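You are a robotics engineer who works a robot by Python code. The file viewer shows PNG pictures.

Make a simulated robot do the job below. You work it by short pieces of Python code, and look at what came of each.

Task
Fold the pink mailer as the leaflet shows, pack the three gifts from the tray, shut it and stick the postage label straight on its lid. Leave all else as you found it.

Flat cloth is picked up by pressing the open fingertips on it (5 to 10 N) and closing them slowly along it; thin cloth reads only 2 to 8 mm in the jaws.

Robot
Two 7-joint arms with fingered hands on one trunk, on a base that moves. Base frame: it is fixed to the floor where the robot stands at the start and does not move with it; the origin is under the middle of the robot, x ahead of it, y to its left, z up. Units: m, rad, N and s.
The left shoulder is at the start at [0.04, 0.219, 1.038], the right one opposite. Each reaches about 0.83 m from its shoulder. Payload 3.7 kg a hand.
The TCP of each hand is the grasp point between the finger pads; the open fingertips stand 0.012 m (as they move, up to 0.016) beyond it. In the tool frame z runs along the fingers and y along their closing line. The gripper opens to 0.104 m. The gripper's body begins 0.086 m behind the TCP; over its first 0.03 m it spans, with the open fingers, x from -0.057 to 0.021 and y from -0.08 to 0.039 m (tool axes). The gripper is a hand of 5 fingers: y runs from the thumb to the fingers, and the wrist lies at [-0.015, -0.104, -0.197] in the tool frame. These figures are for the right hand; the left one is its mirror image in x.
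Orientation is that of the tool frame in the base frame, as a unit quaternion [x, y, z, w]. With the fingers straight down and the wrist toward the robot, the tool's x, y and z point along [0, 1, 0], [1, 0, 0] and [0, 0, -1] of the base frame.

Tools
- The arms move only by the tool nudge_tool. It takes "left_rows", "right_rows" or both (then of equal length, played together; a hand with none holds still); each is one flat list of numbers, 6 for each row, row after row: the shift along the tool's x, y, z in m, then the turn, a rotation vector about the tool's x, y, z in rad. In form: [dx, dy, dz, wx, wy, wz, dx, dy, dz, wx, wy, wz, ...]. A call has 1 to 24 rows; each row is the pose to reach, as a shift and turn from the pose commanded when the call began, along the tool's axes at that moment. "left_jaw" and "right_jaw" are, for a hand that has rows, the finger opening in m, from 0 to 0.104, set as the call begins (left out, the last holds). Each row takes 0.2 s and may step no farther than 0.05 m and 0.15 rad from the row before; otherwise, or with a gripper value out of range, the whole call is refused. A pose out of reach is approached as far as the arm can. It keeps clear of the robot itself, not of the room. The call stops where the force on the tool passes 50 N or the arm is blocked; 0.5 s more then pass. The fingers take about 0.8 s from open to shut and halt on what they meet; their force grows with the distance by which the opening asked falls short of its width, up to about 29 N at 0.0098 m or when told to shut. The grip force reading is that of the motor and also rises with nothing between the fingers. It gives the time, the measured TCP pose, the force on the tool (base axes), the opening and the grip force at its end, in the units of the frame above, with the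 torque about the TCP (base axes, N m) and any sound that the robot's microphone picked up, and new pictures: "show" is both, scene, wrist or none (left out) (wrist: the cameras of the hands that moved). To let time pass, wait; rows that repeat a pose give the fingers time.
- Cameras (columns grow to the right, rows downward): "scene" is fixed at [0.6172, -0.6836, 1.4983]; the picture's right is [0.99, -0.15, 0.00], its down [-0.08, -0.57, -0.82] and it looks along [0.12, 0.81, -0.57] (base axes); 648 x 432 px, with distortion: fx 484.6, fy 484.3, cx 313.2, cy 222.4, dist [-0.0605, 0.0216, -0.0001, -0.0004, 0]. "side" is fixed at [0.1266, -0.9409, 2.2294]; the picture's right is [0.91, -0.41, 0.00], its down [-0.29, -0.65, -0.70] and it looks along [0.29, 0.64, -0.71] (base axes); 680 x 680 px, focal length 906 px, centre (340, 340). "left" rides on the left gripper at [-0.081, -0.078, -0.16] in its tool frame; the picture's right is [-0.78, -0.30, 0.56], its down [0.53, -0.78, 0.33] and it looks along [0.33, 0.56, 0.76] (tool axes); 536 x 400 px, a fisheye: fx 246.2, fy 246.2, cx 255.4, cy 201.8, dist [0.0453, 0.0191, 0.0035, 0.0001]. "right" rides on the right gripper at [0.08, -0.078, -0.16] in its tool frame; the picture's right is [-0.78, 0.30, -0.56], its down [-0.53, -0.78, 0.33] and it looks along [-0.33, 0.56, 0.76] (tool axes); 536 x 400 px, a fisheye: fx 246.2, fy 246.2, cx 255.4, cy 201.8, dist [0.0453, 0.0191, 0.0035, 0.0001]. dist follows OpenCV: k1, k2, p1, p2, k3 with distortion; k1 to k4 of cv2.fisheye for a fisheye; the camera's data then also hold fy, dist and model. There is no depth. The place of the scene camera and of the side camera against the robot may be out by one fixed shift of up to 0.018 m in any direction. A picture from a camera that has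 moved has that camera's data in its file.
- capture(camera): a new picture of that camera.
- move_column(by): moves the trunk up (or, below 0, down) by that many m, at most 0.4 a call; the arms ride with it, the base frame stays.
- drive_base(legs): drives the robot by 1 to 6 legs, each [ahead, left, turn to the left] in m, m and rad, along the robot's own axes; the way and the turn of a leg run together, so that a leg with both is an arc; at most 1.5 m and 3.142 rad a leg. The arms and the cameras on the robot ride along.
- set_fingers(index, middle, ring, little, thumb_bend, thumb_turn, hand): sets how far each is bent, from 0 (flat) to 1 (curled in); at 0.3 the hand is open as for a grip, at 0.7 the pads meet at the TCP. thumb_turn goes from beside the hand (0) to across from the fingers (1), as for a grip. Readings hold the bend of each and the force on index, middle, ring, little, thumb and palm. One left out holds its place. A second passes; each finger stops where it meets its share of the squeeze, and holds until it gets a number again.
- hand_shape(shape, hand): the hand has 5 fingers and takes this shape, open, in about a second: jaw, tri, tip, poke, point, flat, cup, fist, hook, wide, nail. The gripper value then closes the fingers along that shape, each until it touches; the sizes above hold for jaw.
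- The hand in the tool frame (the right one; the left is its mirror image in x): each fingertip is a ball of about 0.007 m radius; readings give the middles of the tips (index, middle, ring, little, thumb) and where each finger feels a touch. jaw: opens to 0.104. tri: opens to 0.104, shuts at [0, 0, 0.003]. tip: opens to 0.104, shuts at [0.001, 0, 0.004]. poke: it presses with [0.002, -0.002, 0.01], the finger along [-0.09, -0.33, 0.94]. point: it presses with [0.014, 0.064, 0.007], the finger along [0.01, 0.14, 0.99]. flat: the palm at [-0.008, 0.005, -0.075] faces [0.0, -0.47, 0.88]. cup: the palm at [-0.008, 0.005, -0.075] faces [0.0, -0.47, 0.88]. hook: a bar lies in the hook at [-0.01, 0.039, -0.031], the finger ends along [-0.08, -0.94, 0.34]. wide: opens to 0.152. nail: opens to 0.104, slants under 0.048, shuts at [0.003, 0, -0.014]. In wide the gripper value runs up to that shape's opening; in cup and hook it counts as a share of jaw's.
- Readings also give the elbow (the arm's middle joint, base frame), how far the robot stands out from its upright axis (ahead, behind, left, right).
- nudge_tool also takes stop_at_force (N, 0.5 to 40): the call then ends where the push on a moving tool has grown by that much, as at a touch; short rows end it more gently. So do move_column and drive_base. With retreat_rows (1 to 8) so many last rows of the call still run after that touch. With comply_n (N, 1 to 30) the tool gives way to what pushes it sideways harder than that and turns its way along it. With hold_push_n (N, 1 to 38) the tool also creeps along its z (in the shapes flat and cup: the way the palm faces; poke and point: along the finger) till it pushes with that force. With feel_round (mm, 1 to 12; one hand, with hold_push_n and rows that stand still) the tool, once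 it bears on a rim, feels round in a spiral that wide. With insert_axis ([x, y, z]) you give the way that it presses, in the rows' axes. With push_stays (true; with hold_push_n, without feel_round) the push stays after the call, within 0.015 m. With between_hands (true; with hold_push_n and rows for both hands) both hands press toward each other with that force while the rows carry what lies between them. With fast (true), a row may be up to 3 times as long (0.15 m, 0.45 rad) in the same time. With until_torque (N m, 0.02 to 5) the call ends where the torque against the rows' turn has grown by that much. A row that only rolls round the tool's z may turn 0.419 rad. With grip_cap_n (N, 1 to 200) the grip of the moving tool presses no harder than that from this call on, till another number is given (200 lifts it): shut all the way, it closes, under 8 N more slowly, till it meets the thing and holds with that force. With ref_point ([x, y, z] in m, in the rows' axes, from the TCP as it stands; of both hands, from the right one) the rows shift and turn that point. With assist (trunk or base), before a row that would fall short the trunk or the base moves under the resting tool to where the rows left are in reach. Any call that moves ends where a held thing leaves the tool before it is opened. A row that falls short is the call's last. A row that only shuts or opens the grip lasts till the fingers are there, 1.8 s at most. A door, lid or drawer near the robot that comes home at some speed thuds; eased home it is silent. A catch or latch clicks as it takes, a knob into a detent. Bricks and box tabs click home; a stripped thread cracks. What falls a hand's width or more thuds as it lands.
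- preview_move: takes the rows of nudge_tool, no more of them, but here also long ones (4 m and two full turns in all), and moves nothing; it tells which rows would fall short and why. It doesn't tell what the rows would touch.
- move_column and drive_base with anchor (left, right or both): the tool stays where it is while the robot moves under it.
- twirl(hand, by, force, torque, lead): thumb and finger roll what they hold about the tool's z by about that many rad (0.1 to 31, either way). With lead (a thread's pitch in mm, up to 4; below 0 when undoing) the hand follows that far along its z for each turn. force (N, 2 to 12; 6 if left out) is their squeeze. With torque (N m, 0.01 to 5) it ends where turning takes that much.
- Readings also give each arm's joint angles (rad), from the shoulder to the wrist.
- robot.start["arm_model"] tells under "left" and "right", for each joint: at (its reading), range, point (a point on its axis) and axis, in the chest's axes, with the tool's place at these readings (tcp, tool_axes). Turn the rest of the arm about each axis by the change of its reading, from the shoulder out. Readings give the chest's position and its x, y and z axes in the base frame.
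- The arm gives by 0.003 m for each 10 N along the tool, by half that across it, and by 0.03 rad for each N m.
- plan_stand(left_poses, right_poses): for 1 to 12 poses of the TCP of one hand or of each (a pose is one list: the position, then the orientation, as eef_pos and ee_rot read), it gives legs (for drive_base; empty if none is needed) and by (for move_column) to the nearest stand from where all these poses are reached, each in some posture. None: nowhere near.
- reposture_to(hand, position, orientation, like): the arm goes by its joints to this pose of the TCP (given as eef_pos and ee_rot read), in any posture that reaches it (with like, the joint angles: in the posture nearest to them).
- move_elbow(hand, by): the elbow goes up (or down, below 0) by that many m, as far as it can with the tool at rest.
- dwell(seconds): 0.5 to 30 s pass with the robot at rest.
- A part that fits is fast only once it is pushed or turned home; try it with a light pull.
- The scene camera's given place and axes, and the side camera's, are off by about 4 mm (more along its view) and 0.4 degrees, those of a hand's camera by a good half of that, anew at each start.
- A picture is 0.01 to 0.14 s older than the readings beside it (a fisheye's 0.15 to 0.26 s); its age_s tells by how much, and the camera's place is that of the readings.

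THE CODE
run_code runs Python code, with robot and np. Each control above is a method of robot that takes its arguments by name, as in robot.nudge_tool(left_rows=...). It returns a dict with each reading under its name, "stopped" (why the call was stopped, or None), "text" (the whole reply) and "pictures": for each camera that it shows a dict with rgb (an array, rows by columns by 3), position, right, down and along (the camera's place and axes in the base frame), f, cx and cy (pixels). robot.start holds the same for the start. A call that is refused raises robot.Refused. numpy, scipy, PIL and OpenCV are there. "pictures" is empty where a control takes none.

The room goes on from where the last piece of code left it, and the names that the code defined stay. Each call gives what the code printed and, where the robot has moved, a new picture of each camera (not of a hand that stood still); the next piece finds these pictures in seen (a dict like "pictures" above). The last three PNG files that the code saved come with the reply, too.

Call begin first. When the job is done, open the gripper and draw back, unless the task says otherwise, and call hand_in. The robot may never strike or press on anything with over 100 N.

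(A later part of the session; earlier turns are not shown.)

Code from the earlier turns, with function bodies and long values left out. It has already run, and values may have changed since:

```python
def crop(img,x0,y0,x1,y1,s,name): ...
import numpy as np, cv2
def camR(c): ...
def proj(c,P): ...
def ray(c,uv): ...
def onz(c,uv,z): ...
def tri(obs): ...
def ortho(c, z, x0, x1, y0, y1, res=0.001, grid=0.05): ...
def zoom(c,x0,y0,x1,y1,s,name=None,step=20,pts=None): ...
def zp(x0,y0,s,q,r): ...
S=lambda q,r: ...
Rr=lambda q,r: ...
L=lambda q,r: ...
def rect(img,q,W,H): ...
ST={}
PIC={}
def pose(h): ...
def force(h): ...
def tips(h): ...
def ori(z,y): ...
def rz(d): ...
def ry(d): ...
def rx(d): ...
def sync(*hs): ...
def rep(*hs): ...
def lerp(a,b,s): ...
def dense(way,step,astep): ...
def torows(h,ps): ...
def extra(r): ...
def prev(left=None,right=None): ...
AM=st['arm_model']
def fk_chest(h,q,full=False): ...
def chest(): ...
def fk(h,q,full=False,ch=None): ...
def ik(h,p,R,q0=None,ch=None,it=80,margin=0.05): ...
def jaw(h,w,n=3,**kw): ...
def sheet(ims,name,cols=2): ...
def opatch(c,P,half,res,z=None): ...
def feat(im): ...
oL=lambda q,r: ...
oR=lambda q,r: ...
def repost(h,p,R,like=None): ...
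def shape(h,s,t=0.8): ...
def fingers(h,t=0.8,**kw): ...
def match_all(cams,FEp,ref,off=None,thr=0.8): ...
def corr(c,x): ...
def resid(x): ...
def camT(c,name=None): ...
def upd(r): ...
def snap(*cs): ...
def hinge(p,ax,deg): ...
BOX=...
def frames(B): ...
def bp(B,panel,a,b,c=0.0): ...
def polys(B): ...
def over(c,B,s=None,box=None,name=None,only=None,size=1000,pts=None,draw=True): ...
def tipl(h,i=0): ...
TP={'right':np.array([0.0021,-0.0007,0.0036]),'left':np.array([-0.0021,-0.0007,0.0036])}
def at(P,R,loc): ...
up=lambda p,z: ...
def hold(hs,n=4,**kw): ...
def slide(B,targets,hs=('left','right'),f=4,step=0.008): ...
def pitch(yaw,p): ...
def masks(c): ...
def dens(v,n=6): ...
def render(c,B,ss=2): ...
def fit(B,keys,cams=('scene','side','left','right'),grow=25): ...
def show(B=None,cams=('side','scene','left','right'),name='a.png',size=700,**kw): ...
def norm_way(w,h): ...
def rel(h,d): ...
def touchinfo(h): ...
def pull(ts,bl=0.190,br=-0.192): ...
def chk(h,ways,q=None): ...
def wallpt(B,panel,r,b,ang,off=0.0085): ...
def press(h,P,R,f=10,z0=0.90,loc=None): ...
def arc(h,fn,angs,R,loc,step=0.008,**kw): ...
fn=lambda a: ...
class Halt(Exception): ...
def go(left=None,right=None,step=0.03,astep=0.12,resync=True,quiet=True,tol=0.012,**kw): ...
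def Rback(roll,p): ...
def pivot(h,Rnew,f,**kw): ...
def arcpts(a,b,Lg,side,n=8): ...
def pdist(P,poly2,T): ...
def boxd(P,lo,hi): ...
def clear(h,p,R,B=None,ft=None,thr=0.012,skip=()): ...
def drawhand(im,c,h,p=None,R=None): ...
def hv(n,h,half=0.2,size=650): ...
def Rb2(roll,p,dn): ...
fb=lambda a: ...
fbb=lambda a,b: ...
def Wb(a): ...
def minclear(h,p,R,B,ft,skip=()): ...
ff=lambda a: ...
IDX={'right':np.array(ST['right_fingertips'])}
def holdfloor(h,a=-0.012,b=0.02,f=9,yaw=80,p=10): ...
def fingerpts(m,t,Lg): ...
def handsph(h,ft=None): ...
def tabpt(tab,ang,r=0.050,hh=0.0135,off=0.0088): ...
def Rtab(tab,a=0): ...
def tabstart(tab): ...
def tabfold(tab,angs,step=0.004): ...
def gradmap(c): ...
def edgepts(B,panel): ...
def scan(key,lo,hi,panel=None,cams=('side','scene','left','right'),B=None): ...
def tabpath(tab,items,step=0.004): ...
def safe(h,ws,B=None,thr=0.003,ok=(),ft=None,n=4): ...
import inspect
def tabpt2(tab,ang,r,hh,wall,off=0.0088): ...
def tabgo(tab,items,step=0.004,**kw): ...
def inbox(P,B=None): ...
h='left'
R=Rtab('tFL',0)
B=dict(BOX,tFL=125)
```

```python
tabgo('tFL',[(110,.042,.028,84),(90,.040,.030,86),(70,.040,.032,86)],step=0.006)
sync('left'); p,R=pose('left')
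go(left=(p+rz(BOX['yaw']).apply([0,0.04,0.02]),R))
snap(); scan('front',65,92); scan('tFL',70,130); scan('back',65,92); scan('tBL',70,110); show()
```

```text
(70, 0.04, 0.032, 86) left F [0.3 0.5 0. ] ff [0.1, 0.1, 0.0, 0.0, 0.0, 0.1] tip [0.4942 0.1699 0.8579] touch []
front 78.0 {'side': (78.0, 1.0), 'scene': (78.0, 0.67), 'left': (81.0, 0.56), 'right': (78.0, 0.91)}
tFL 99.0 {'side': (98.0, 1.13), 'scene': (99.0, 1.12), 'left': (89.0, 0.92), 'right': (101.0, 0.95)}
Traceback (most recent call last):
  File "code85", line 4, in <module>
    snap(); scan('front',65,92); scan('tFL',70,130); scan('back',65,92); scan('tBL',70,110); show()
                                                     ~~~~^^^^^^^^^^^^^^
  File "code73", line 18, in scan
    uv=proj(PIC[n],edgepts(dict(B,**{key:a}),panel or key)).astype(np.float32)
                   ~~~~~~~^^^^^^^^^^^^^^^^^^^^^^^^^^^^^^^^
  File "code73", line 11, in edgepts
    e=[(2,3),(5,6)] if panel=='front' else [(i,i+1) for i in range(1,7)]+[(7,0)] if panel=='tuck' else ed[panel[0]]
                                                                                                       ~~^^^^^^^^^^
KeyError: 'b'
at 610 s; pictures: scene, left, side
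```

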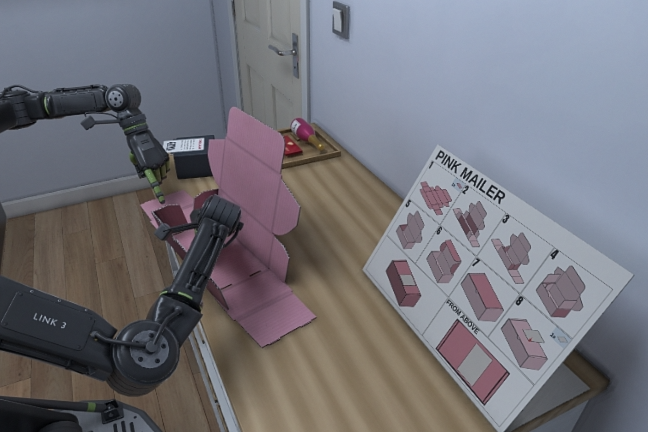

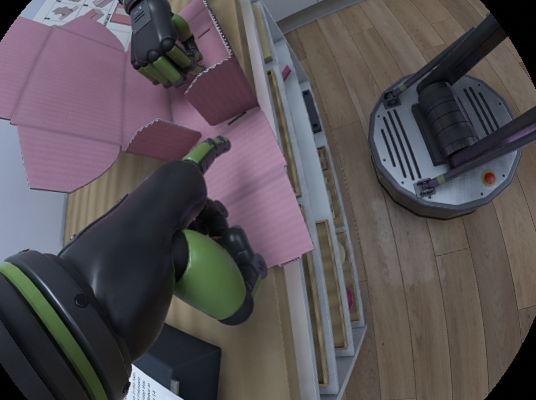

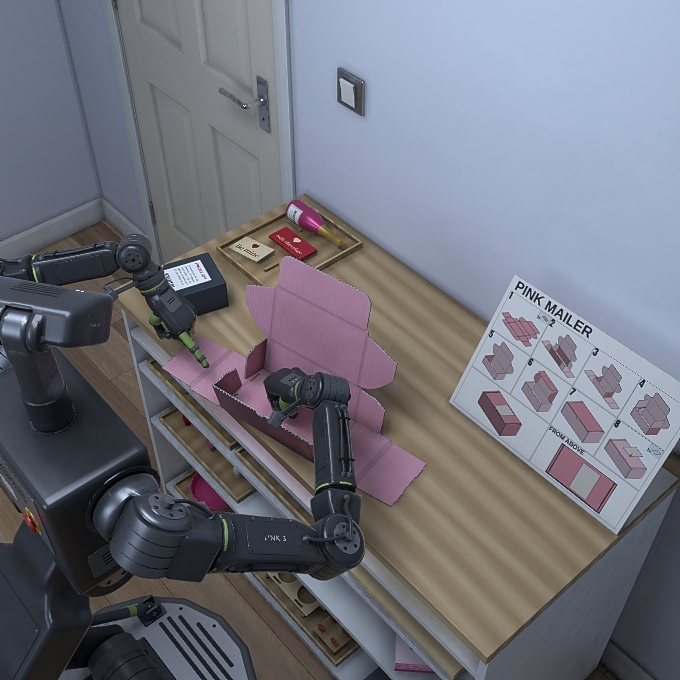

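```python
sync('right'); p,R=pose('right')
go(right=[(p+[0,-0.003,0.003],R),(p+[0,-0.006,0.012],R)],step=0.003,resync=False)
touchinfo('right'); sync('right'); p,R=pose('right')
go(right=[(p+[0,0,0.15],R),(p+[-0.04,-0.2,0.17],R)])
p,R=pose('left'); go(left=[(p+[0,0,0.14],R)])
rep(); print(chest())
snap(); fit(BOX,['x','y','yaw','back']); scan('front',65,92); scan('tFL',70,130); scan('tFR',-10,40); show()
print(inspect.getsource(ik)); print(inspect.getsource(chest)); print(ST['text'][-1500:])
```

```text
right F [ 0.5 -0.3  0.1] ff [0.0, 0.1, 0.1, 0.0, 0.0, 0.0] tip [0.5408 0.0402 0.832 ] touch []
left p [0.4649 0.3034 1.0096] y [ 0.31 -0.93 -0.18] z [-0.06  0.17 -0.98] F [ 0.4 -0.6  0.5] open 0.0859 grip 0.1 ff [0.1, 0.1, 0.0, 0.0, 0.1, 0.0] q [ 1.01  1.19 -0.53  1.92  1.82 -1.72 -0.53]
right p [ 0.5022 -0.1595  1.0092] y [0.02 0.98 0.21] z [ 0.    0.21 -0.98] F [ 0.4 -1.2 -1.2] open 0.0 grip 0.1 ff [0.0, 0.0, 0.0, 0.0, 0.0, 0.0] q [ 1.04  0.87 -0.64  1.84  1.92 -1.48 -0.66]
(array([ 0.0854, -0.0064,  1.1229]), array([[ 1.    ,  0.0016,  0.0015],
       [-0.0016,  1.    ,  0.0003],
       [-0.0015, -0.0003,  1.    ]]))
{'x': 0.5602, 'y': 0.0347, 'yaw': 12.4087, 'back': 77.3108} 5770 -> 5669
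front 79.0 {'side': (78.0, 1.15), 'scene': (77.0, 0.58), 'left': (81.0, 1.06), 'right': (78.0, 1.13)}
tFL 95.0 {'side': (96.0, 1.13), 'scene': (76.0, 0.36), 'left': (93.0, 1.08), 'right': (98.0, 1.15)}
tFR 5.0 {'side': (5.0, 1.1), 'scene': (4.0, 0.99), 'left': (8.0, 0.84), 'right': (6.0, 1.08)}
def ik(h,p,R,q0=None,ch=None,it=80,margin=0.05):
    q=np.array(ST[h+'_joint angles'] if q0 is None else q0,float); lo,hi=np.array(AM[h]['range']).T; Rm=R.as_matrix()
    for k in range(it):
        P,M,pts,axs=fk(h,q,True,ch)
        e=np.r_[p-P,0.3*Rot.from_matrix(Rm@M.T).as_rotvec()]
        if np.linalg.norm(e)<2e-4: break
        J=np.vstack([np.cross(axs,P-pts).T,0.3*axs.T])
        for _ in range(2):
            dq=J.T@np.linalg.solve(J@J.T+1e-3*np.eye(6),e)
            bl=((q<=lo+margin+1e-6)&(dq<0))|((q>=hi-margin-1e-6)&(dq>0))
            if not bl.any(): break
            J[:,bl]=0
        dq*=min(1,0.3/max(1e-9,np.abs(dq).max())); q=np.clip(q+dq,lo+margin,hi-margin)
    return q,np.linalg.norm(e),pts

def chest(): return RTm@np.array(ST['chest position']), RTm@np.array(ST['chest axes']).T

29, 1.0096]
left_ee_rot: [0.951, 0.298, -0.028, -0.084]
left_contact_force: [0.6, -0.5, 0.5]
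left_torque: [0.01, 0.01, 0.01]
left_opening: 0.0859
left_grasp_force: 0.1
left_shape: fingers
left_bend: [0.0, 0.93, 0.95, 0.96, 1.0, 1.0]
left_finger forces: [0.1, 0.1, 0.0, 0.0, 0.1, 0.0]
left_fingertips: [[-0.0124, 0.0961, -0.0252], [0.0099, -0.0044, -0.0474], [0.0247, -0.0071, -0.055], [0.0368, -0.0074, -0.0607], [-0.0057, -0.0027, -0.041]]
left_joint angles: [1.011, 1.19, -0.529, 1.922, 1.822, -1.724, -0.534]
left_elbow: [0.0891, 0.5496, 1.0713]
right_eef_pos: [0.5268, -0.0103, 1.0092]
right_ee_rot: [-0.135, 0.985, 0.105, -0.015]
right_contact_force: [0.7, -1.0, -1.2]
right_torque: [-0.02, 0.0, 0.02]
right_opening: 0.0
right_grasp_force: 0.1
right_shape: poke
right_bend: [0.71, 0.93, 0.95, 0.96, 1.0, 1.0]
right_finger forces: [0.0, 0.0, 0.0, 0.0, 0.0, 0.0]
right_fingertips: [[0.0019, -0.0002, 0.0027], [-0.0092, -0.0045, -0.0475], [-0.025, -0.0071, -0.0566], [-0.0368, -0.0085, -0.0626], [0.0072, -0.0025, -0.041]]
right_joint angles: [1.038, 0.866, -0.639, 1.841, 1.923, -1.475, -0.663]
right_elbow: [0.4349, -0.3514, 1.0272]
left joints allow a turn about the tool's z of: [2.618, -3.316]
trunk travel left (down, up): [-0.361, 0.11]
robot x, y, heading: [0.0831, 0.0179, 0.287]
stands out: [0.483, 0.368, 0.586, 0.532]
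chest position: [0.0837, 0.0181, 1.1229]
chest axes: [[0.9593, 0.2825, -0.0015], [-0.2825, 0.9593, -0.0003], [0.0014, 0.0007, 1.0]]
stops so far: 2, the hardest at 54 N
at 616 s; pictures: scene, right, left, side, a.png
```

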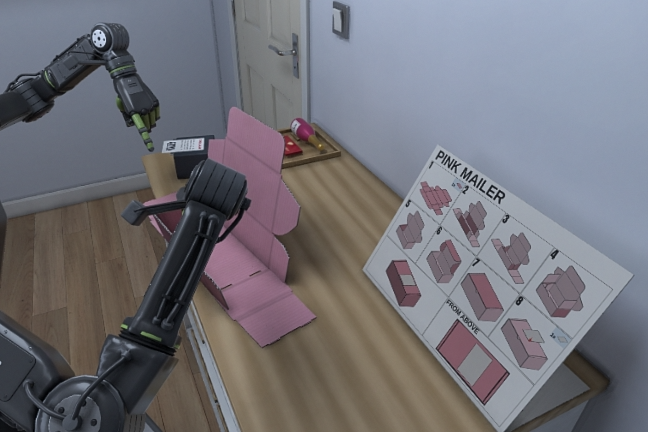

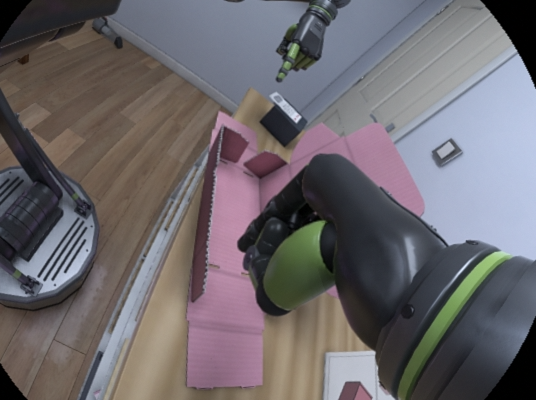

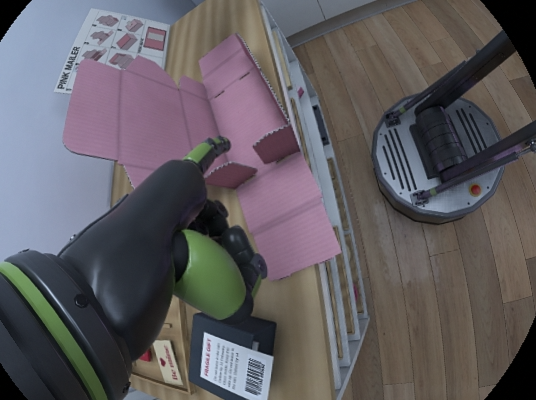

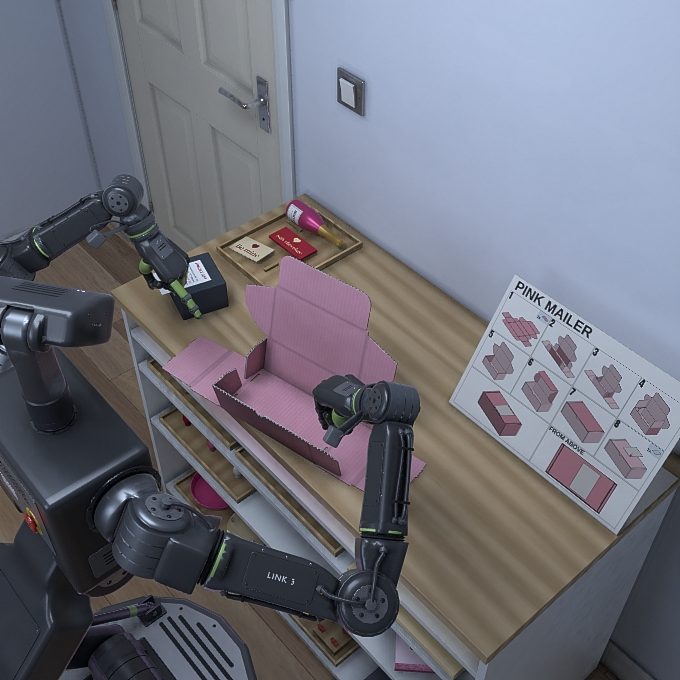

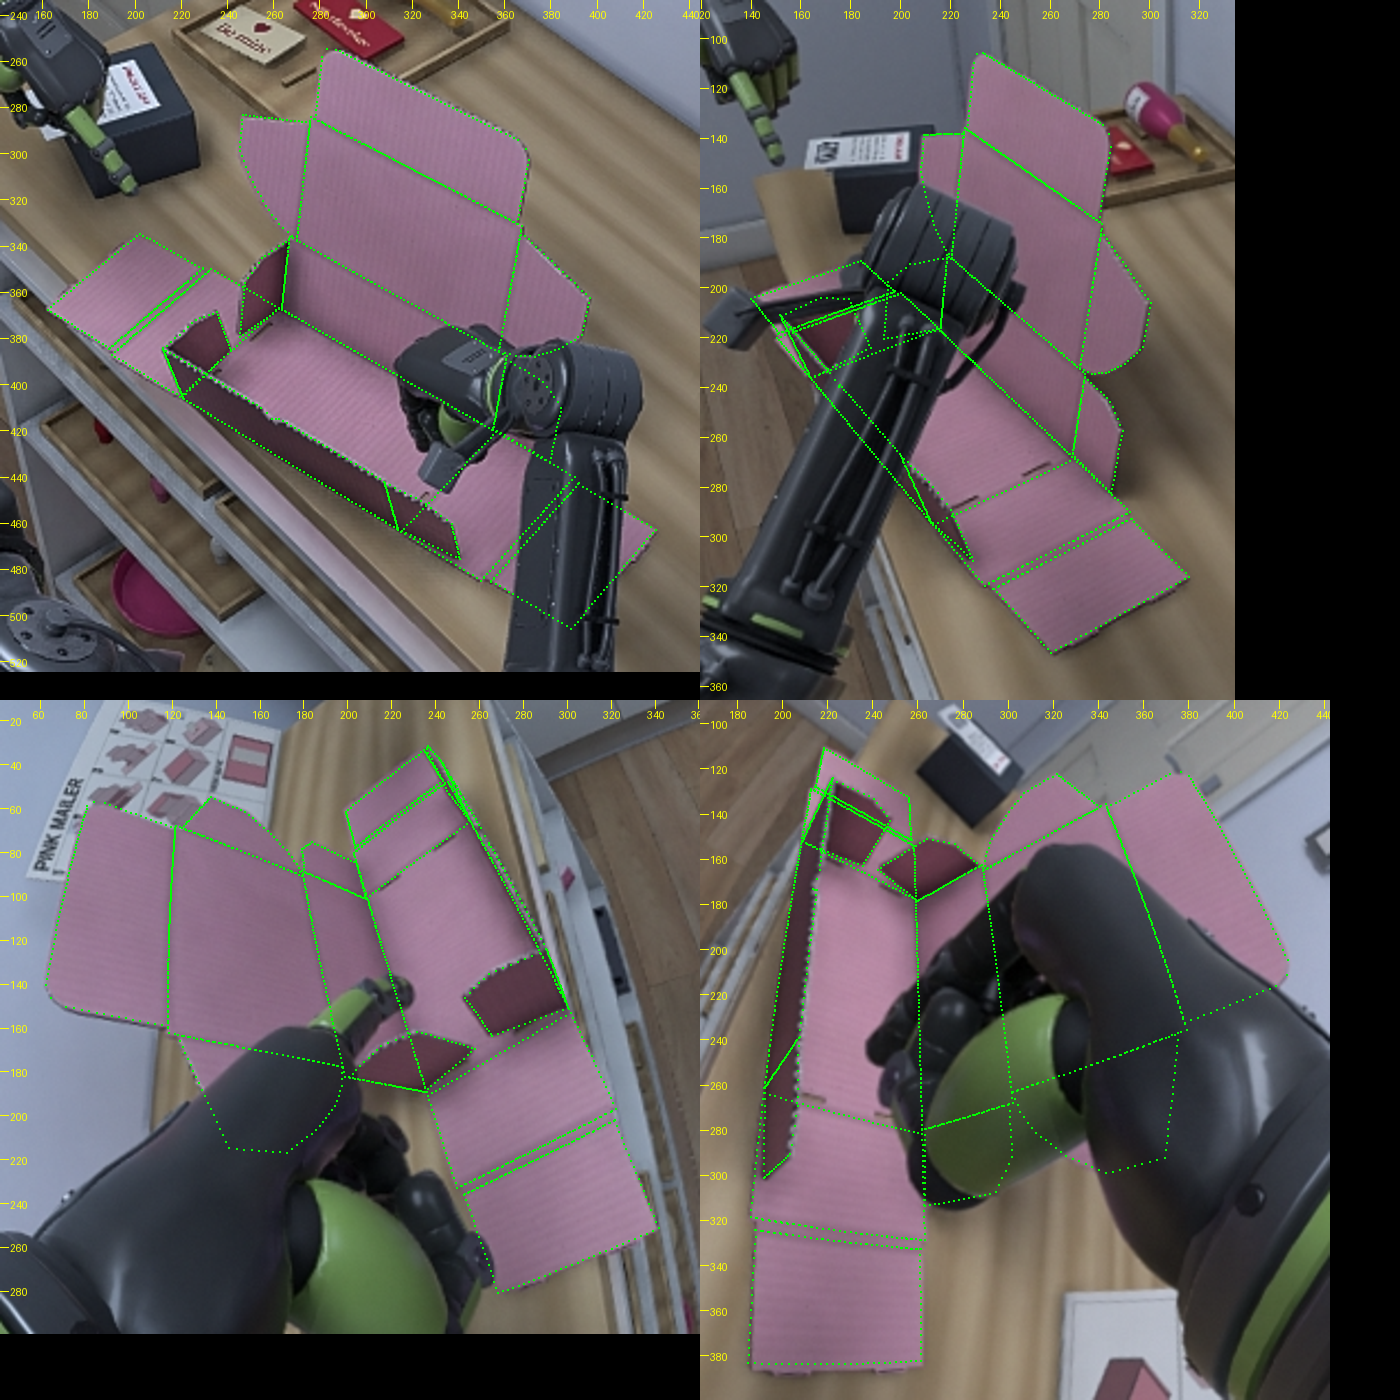

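```python
def chk2(h,ways,X,Y,hd,Z,q=None):
    q=np.array(ST[h+'_joint angles']) if q is None else q
    ch=(np.array([X,Y,Z]),rz(hd).as_matrix())
    for p,R in norm_way(ways,h):
        q,e,pts=ik(h,p,R,q,ch); print(h,'err %.4f'%e,'q',q.round(2),'elbow',pts[3].round(2),'wrist',pts[5].round(2))
print(AM['right']['range'])
wB=[at(tabpt2('tBR',a,r,hh,w),Rtab('tBR',a),IDX['right'][0]) for a,r,hh,w in [(-12,.043,.02,77),(45,.043,.025,83),(90,.04,.03,86),(133,.042,.024,82)]]
wF=[at(tabpt2('tFR',a,r,hh,w),Rtab('tFR',a),IDX['right'][0]) for a,r,hh,w in [(-12,.043,.026,77),(45,.043,.025,83),(90,.04,.03,86),(133,.042,.024,82)]]
wH=[at(bp(BOX,'floor',-0.012,-0.0,0.011),rz(BOX['yaw'])*pitch(-80,10),TP['left'])]
for X,Y,hd in [(0.125,-0.006,10),(0.125,-0.05,12)]:
    print(X,Y,hd); chk2('right',wB+wF,X,Y,hd,1.123); chk2('left',wH,X,Y,hd,1.123)
for x in wB+wF: print(x[0],clear('right',*x,ft=IDX['right']))
z=[zoom(PIC['left'],180,300,290,400,6),zoom(PIC['side'],150,240,240,320,7)]; sheet(z,'a.png')
```

```text
[[-1.15192, 2.96706], [-0.40143, 2.56563], [-2.56563, 2.56563], [0.03491, 2.51327], [-2.86234, 2.86234], [-2.00713, 2.00713], [-3.00197, 3.00197]]
0.125 -0.006 10
right err 0.0001 q [ 1.22  0.51 -0.94  0.73  1.5  -1.7  -1.7 ] elbow [ 0.49 -0.31  1.04] wrist [ 0.78 -0.24  1.04]
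right err 0.0001 q [ 1.02  0.78 -0.85  1.29  1.57 -1.61 -1.26] elbow [ 0.45 -0.39  1.01] wrist [ 0.71 -0.26  1.05]
right err 0.0001 q [ 0.9   0.91 -0.81  1.64  1.53 -1.46 -0.83] elbow [ 0.41 -0.43  1.01] wrist [ 0.64 -0.25  1.06]
right err 0.0001 q [ 0.87  0.89 -0.83  1.75  1.45 -1.4  -0.61] elbow [ 0.41 -0.42  1.  ] wrist [ 0.62 -0.22  1.05]
right err 0.0001 q [ 0.54  1.38 -0.72  2.11  1.65 -1.15 -0.72] elbow [ 0.31 -0.51  1.07] wrist [ 0.52 -0.31  1.05]
right err 0.0000 q [ 0.72  1.1  -0.71  1.83  1.63 -1.45 -0.96] elbow [ 0.36 -0.47  1.01] wrist [ 0.59 -0.29  1.05]
right err 0.0001 q [ 0.78  1.   -0.74  1.81  1.58 -1.49 -0.89] elbow [ 0.39 -0.45  1.  ] wrist [ 0.6  -0.26  1.06]
right err 0.0001 q [ 0.79  0.95 -0.76  1.86  1.53 -1.47 -0.8 ] elbow [ 0.39 -0.44  0.99] wrist [ 0.59 -0.23  1.05]
left err 0.0001 q [ 0.8   0.44 -0.95  1.83  1.17 -1.12 -0.32] elbow [0.32 0.37 0.93] wrist [0.51 0.17 1.01]
0.125 -0.05 12
right err 0.0001 q [ 1.2   0.5  -0.94  0.81  1.5  -1.67 -1.6 ] elbow [ 0.5  -0.34  1.03] wrist [ 0.78 -0.24  1.04]
right err 0.0001 q [ 1.02  0.75 -0.87  1.34  1.55 -1.58 -1.16] elbow [ 0.46 -0.42  1.01] wrist [ 0.71 -0.26  1.05]
right err 0.0001 q [ 0.91  0.87 -0.84  1.68  1.49 -1.44 -0.72] elbow [ 0.43 -0.45  1.  ] wrist [ 0.64 -0.25  1.06]
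right err 0.0001 q [ 0.89  0.84 -0.86  1.77  1.4  -1.39 -0.5 ] elbow [ 0.43 -0.44  0.99] wrist [ 0.62 -0.22  1.05]
right err 0.0001 q [ 0.58  1.31 -0.75  2.17  1.55 -1.16 -0.55] elbow [ 0.34 -0.54  1.05] wrist [ 0.52 -0.31  1.05]
right err 0.0000 q [ 0.75  1.06 -0.76  1.88  1.58 -1.42 -0.83] elbow [ 0.39 -0.5   1.01] wrist [ 0.59 -0.29  1.05]
right err 0.0001 q [ 0.82  0.96 -0.79  1.85  1.54 -1.46 -0.77] elbow [ 0.41 -0.47  1.  ] wrist [ 0.6  -0.26  1.06]
right err 0.0001 q [ 0.82  0.9  -0.82  1.89  1.48 -1.45 -0.68] elbow [ 0.42 -0.46  0.99] wrist [ 0.59 -0.23  1.05]
left err 0.0001 q [ 0.79  0.49 -0.9   1.81  1.27 -1.14 -0.44] elbow [0.3  0.35 0.93] wrist [0.51 0.17 1.01]
[ 0.7362 -0.1859  0.8287] tBR-index 6, table-indexT 9
[ 0.6754 -0.201   0.8409] 
[ 0.6275 -0.1837  0.8459] 
[ 0.6138 -0.1529  0.842 ] tBR-little 8
[ 0.5087 -0.2407  0.8345] tFR-index 10
[ 0.5713 -0.2251  0.8409] 
[ 0.5818 -0.1943  0.8459] 
[ 0.5705 -0.1651  0.842 ]
at 616 s; pictures: a.png
```

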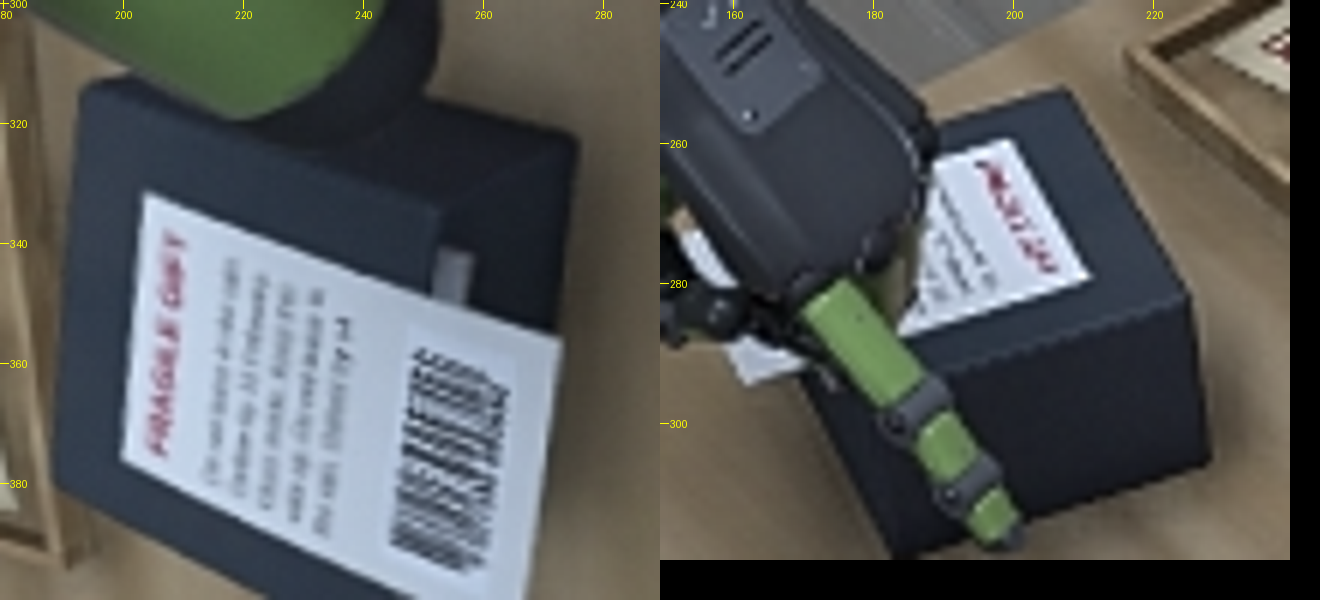

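```python
r=upd(robot.drive_base(legs=[[0.035,-0.04,0.0],[0,0,0.19]])); print(r['stopped'],chest()); sync('left','right')
fingers('right',0,index=0); shape('left','poke',1.0)
print(tipl('right'),tipl('left'))
R=Rtab('tBR',-12); P=tabpt2('tBR',-12,.043,.022,77); d=rz(BOX['yaw']).apply([0.15,-1,0])
wR=[at(np.array([0.58,-0.16,0.99]),rz(BOX['yaw'])*pitch(90,-5),IDX['right'][0]),at(P+d*0.06+[0,0,0.07],R,IDX['right'][0])]
safe('right',wR); go(right=wR)
holdfloor('left',a=-0.010,b=-0.0,f=9)
snap(); fit(BOX,['x','y','yaw','back']); show()
```

```text
None (array([ 0.1209, -0.0461,  1.1235]), array([[ 0.9815, -0.1914,  0.0016],
       [ 0.1914,  0.9815,  0.0007],
       [-0.0017, -0.0004,  1.    ]]))
[0.009  0.0659 0.    ] [-0.0024  0.0001  0.0032]
hold 
hold 
left F [ 0.  -1.3  6.8] ff [7.5, 0.0, 0.0, 0.0, 0.0, 0.1] tip [0.5497 0.033  0.8292] touch ['left_touch: [[-0.0056, 0.004, 0.0097], -, -, -, -]']
{'x': 0.5589, 'y': 0.0322, 'yaw': 12.6992, 'back': 77.3162} 9872 -> 8491
at 631 s; pictures: scene, right, left, side, a.png
```

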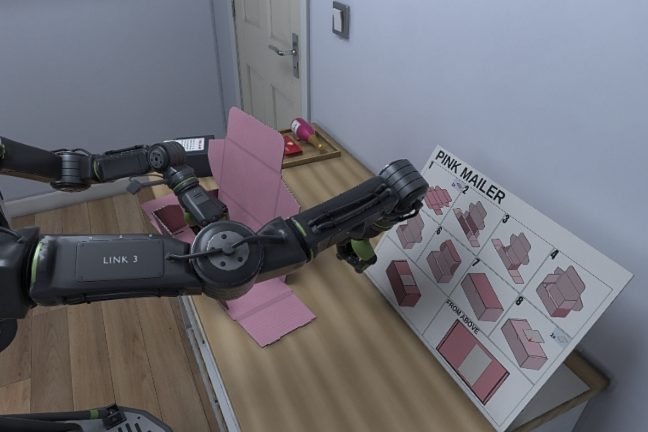

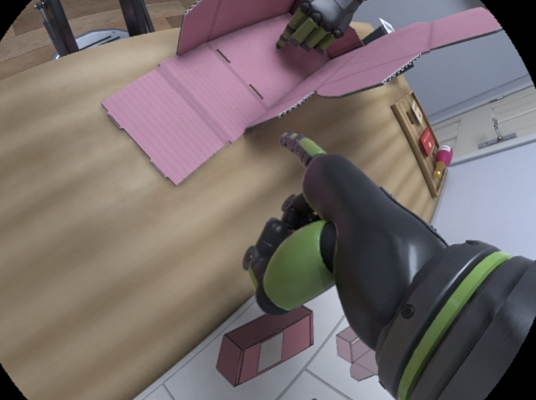

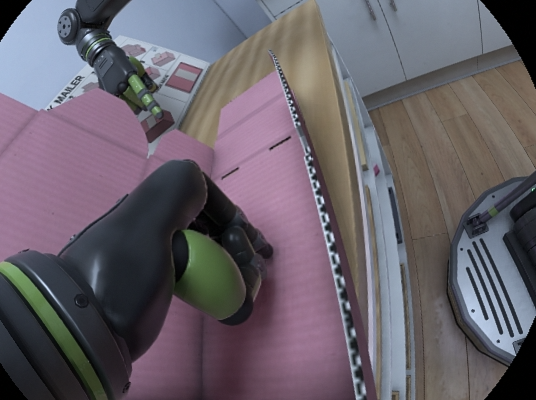

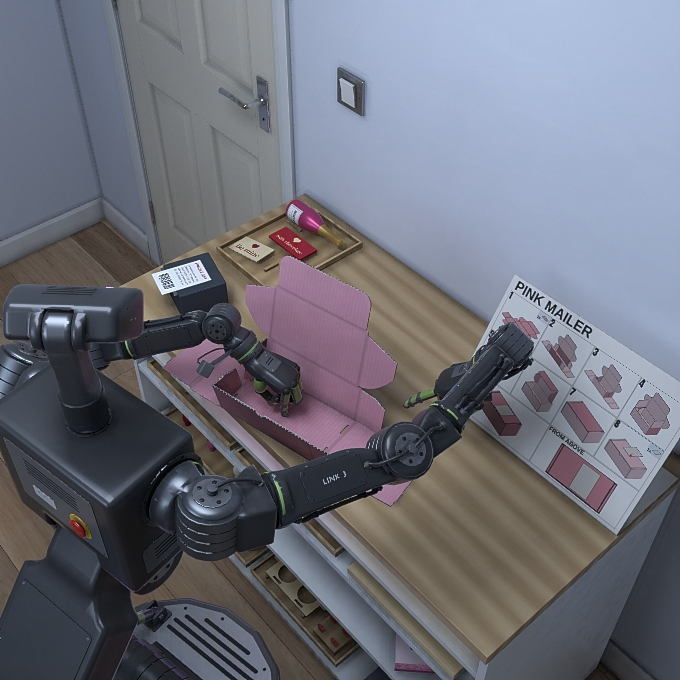

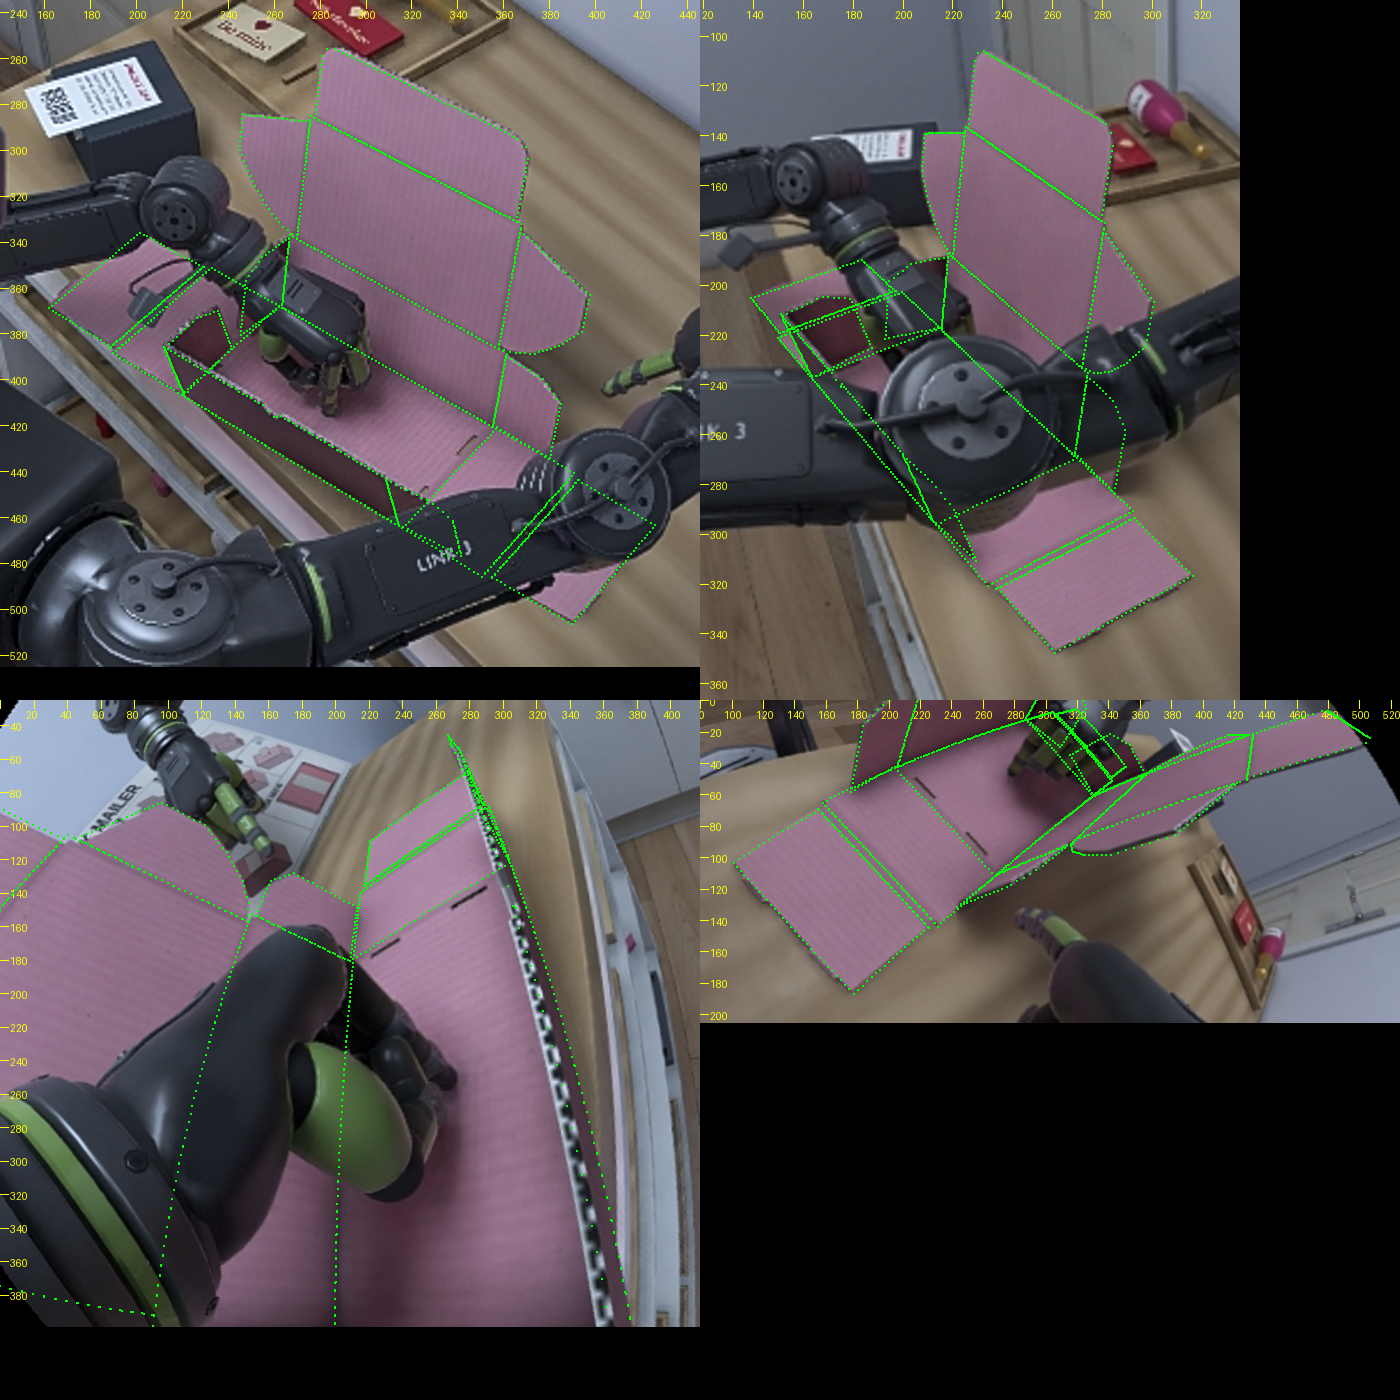

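```python
hold('left',5,hold_push_n=9.5); touchinfo('left'); print(tipl('right'))
h='right'; R=Rtab('tBR',-12); P=tabpt2('tBR',-12,.043,.023,77); d=rz(BOX['yaw']).apply([0.15,-1,0])
w=[at(P+d*0.03+[0,0,0.005],R,IDX[h][0]),at(P,R,IDX[h][0])]
print(clear(h,*w[0]),'|',clear(h,*w[1]))
go(right=w,step=0.012); touchinfo(h); print(inbox(tips(h)[0]),inbox(P))
tabgo('tBR',[(0,.043,.023,78),(15,.043,.023,80),(30,.043,.024,82)]); print(inbox(tips(h)[0]))
tabgo('tBR',[(45,.043,.026,83),(60,.042,.028,84)]); print(inbox(tips(h)[0]))
snap(); B=dict(BOX,tBR=60); fit(B,['x','y','yaw','back']); scan('tBR',20,100,B=B); show(B)
```

```text
left F [-1.6 -1.   9.2] ff [8.8, 0.0, 0.0, 0.0, 0.0, 0.0] tip [0.5495 0.0333 0.8293] touch ['left_touch: [[-0.0053, 0.0039, 0.0103], -, -, -, -]']
[ 0.0125  0.0961 -0.0242]
 | tBR-index 7, table-indexT 12
right F [ 1.1 -0.8 -0.5] ff [0.0, 0.1, 0.0, 0.0, 0.0, 0.1] tip [ 0.6787 -0.1054  0.8394] touch []
[ 0.0866 -0.1605  0.0184] [ 0.0898 -0.1607  0.0185]
(30, 0.043, 0.024, 82) right F [ 2.1 -0.7 -0.1] ff [1.9, 0.0, 0.0, 0.0, 0.0, 0.0] tip [ 0.6484 -0.1141  0.8476] touch ['right_touch: [[0.0165, 0.1049, -0.0253], -, -, -, -]']
[ 0.0552 -0.1624  0.0266]
(60, 0.042, 0.028, 84) right F [ 1.6 -0.8  0. ] ff [0.9, 0.0, 0.1, 0.0, 0.1, 0.1] tip [ 0.6201 -0.1148  0.8497] touch ['right_touch: [[0.0256, 0.0981, -0.0172], -, -, -, -]']
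[ 0.0274 -0.1569  0.0287]
{'x': 0.5598, 'y': 0.0315, 'yaw': 12.4255, 'back': 93.2558} 33842 -> 10734
tBR 61.0 {'side': (59.0, 0.77), 'scene': (60.0, 0.87), 'left': (81.0, 0.71), 'right': (62.0, 1.1)}
at 641 s; pictures: scene, right, side, a.png
```

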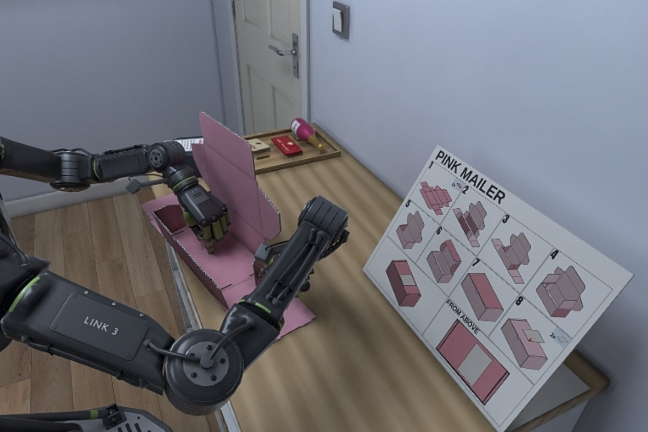

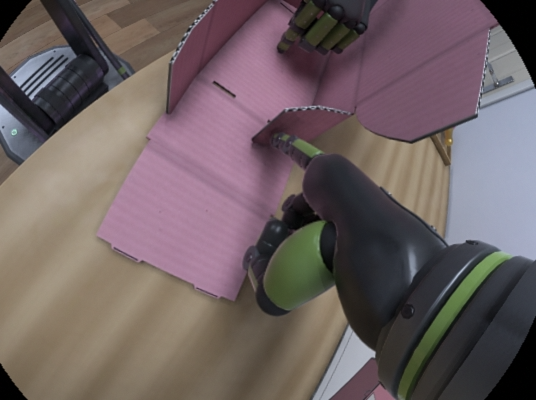

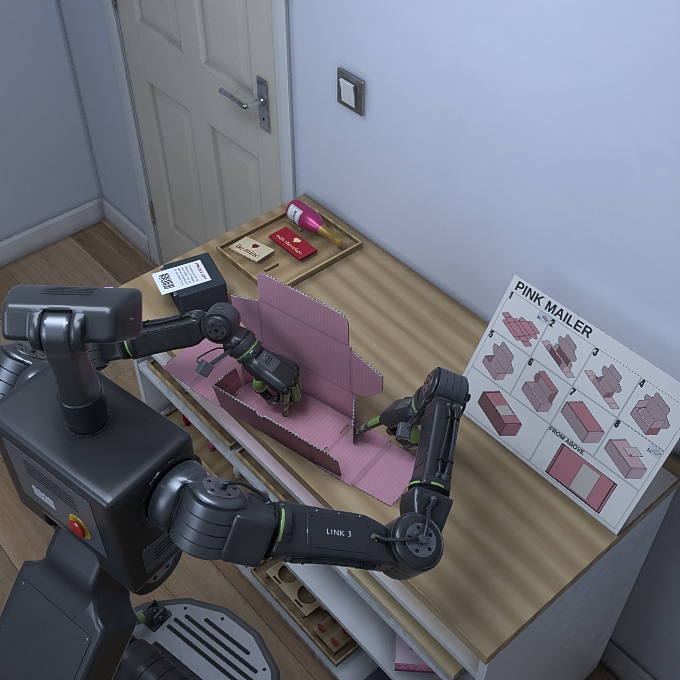

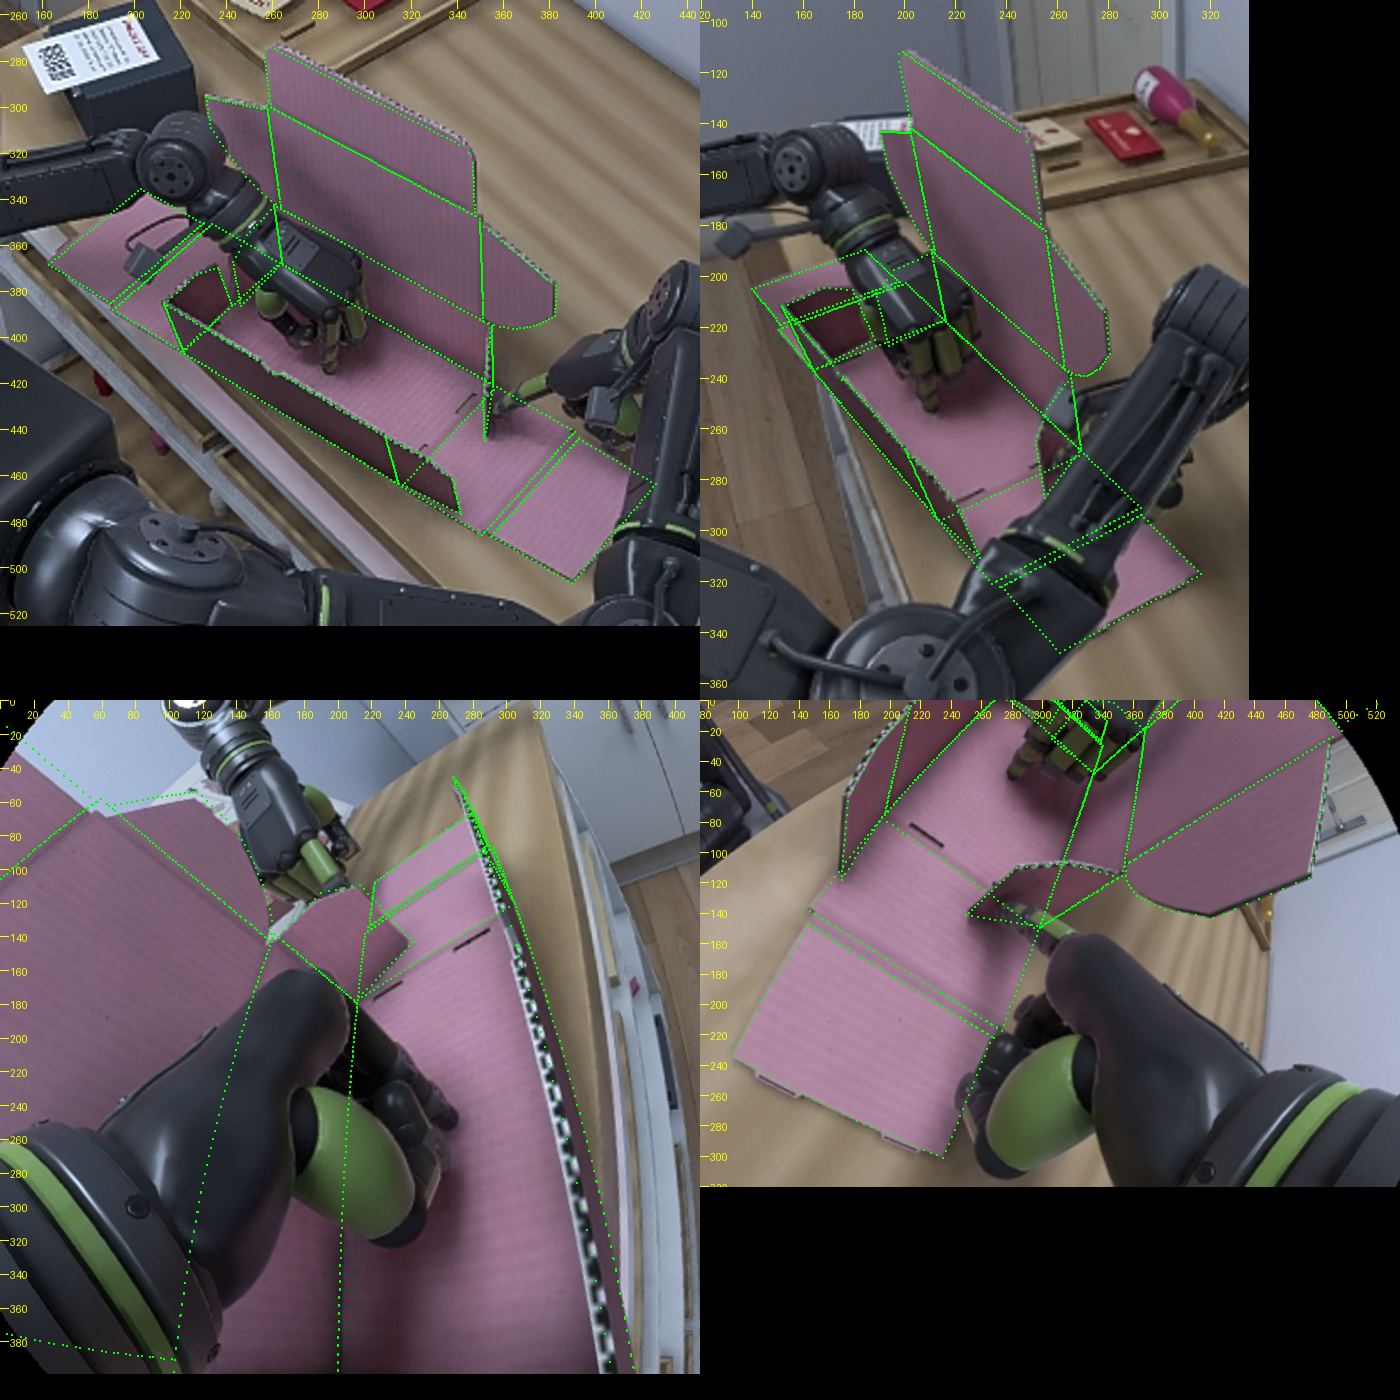

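```python
BOX.update(x=B['x'],y=B['y'],yaw=B['yaw'])
tabgo('tBR',[(75,.038,.031,89),(88,.038,.031,89)]); print(inbox(tips(h)[0]))
tabgo('tBR',[(100,.040,.030,89),(114,.042,.028,88)]); print(inbox(tips(h)[0]))
tabgo('tBR',[(124,.042,.026,86),(130,.042,.025,84)]); print(inbox(tips(h)[0]))
snap(); B=dict(BOX,tBR=122); fit(B,['x','y','yaw','back']); scan('tBR',90,150,B=B); show(B,only=['tBR','back','tFR'])
```

```text
(88, 0.038, 0.031, 89) right F [ 0.5 -1.4 -0.6] ff [1.4, 0.1, 0.1, 0.0, 0.0, 0.0] tip [ 0.626  -0.0829  0.8608] touch ['right_touch: [[0.0071, 0.1095, -0.0343], -, -, -, -]']
[ 0.04   -0.126   0.0398]
(114, 0.042, 0.028, 88) right F [-0.6 -1.  -0.7] ff [1.6, 0.0, 0.0, 0.1, 0.0, 0.1] tip [ 0.6166 -0.0713  0.8532] touch ['right_touch: [[-0.0013, 0.1059, -0.0261], -, -, -, -]']
[ 0.0333 -0.1127  0.0322]
(130, 0.042, 0.025, 84) right F [-0.1 -2.   0.1] ff [1.6, 0.0, 0.0, 0.0, 0.0, 0.0] tip [ 0.6179 -0.0574  0.8548] touch ['right_touch: [[0.0025, 0.1067, -0.0275], -, -, -, -]']
[ 0.0376 -0.0994  0.0338]
{'x': 0.5606, 'y': 0.0314, 'yaw': 12.7744, 'back': 73.5444} 15091 -> 11405
tBR 133.0 {'side': (133.0, 0.82), 'scene': (126.0, 0.44), 'left': (143.0, 0.46), 'right': (133.0, 0.65)}
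at 647 s; pictures: scene, right, side, a.png
```

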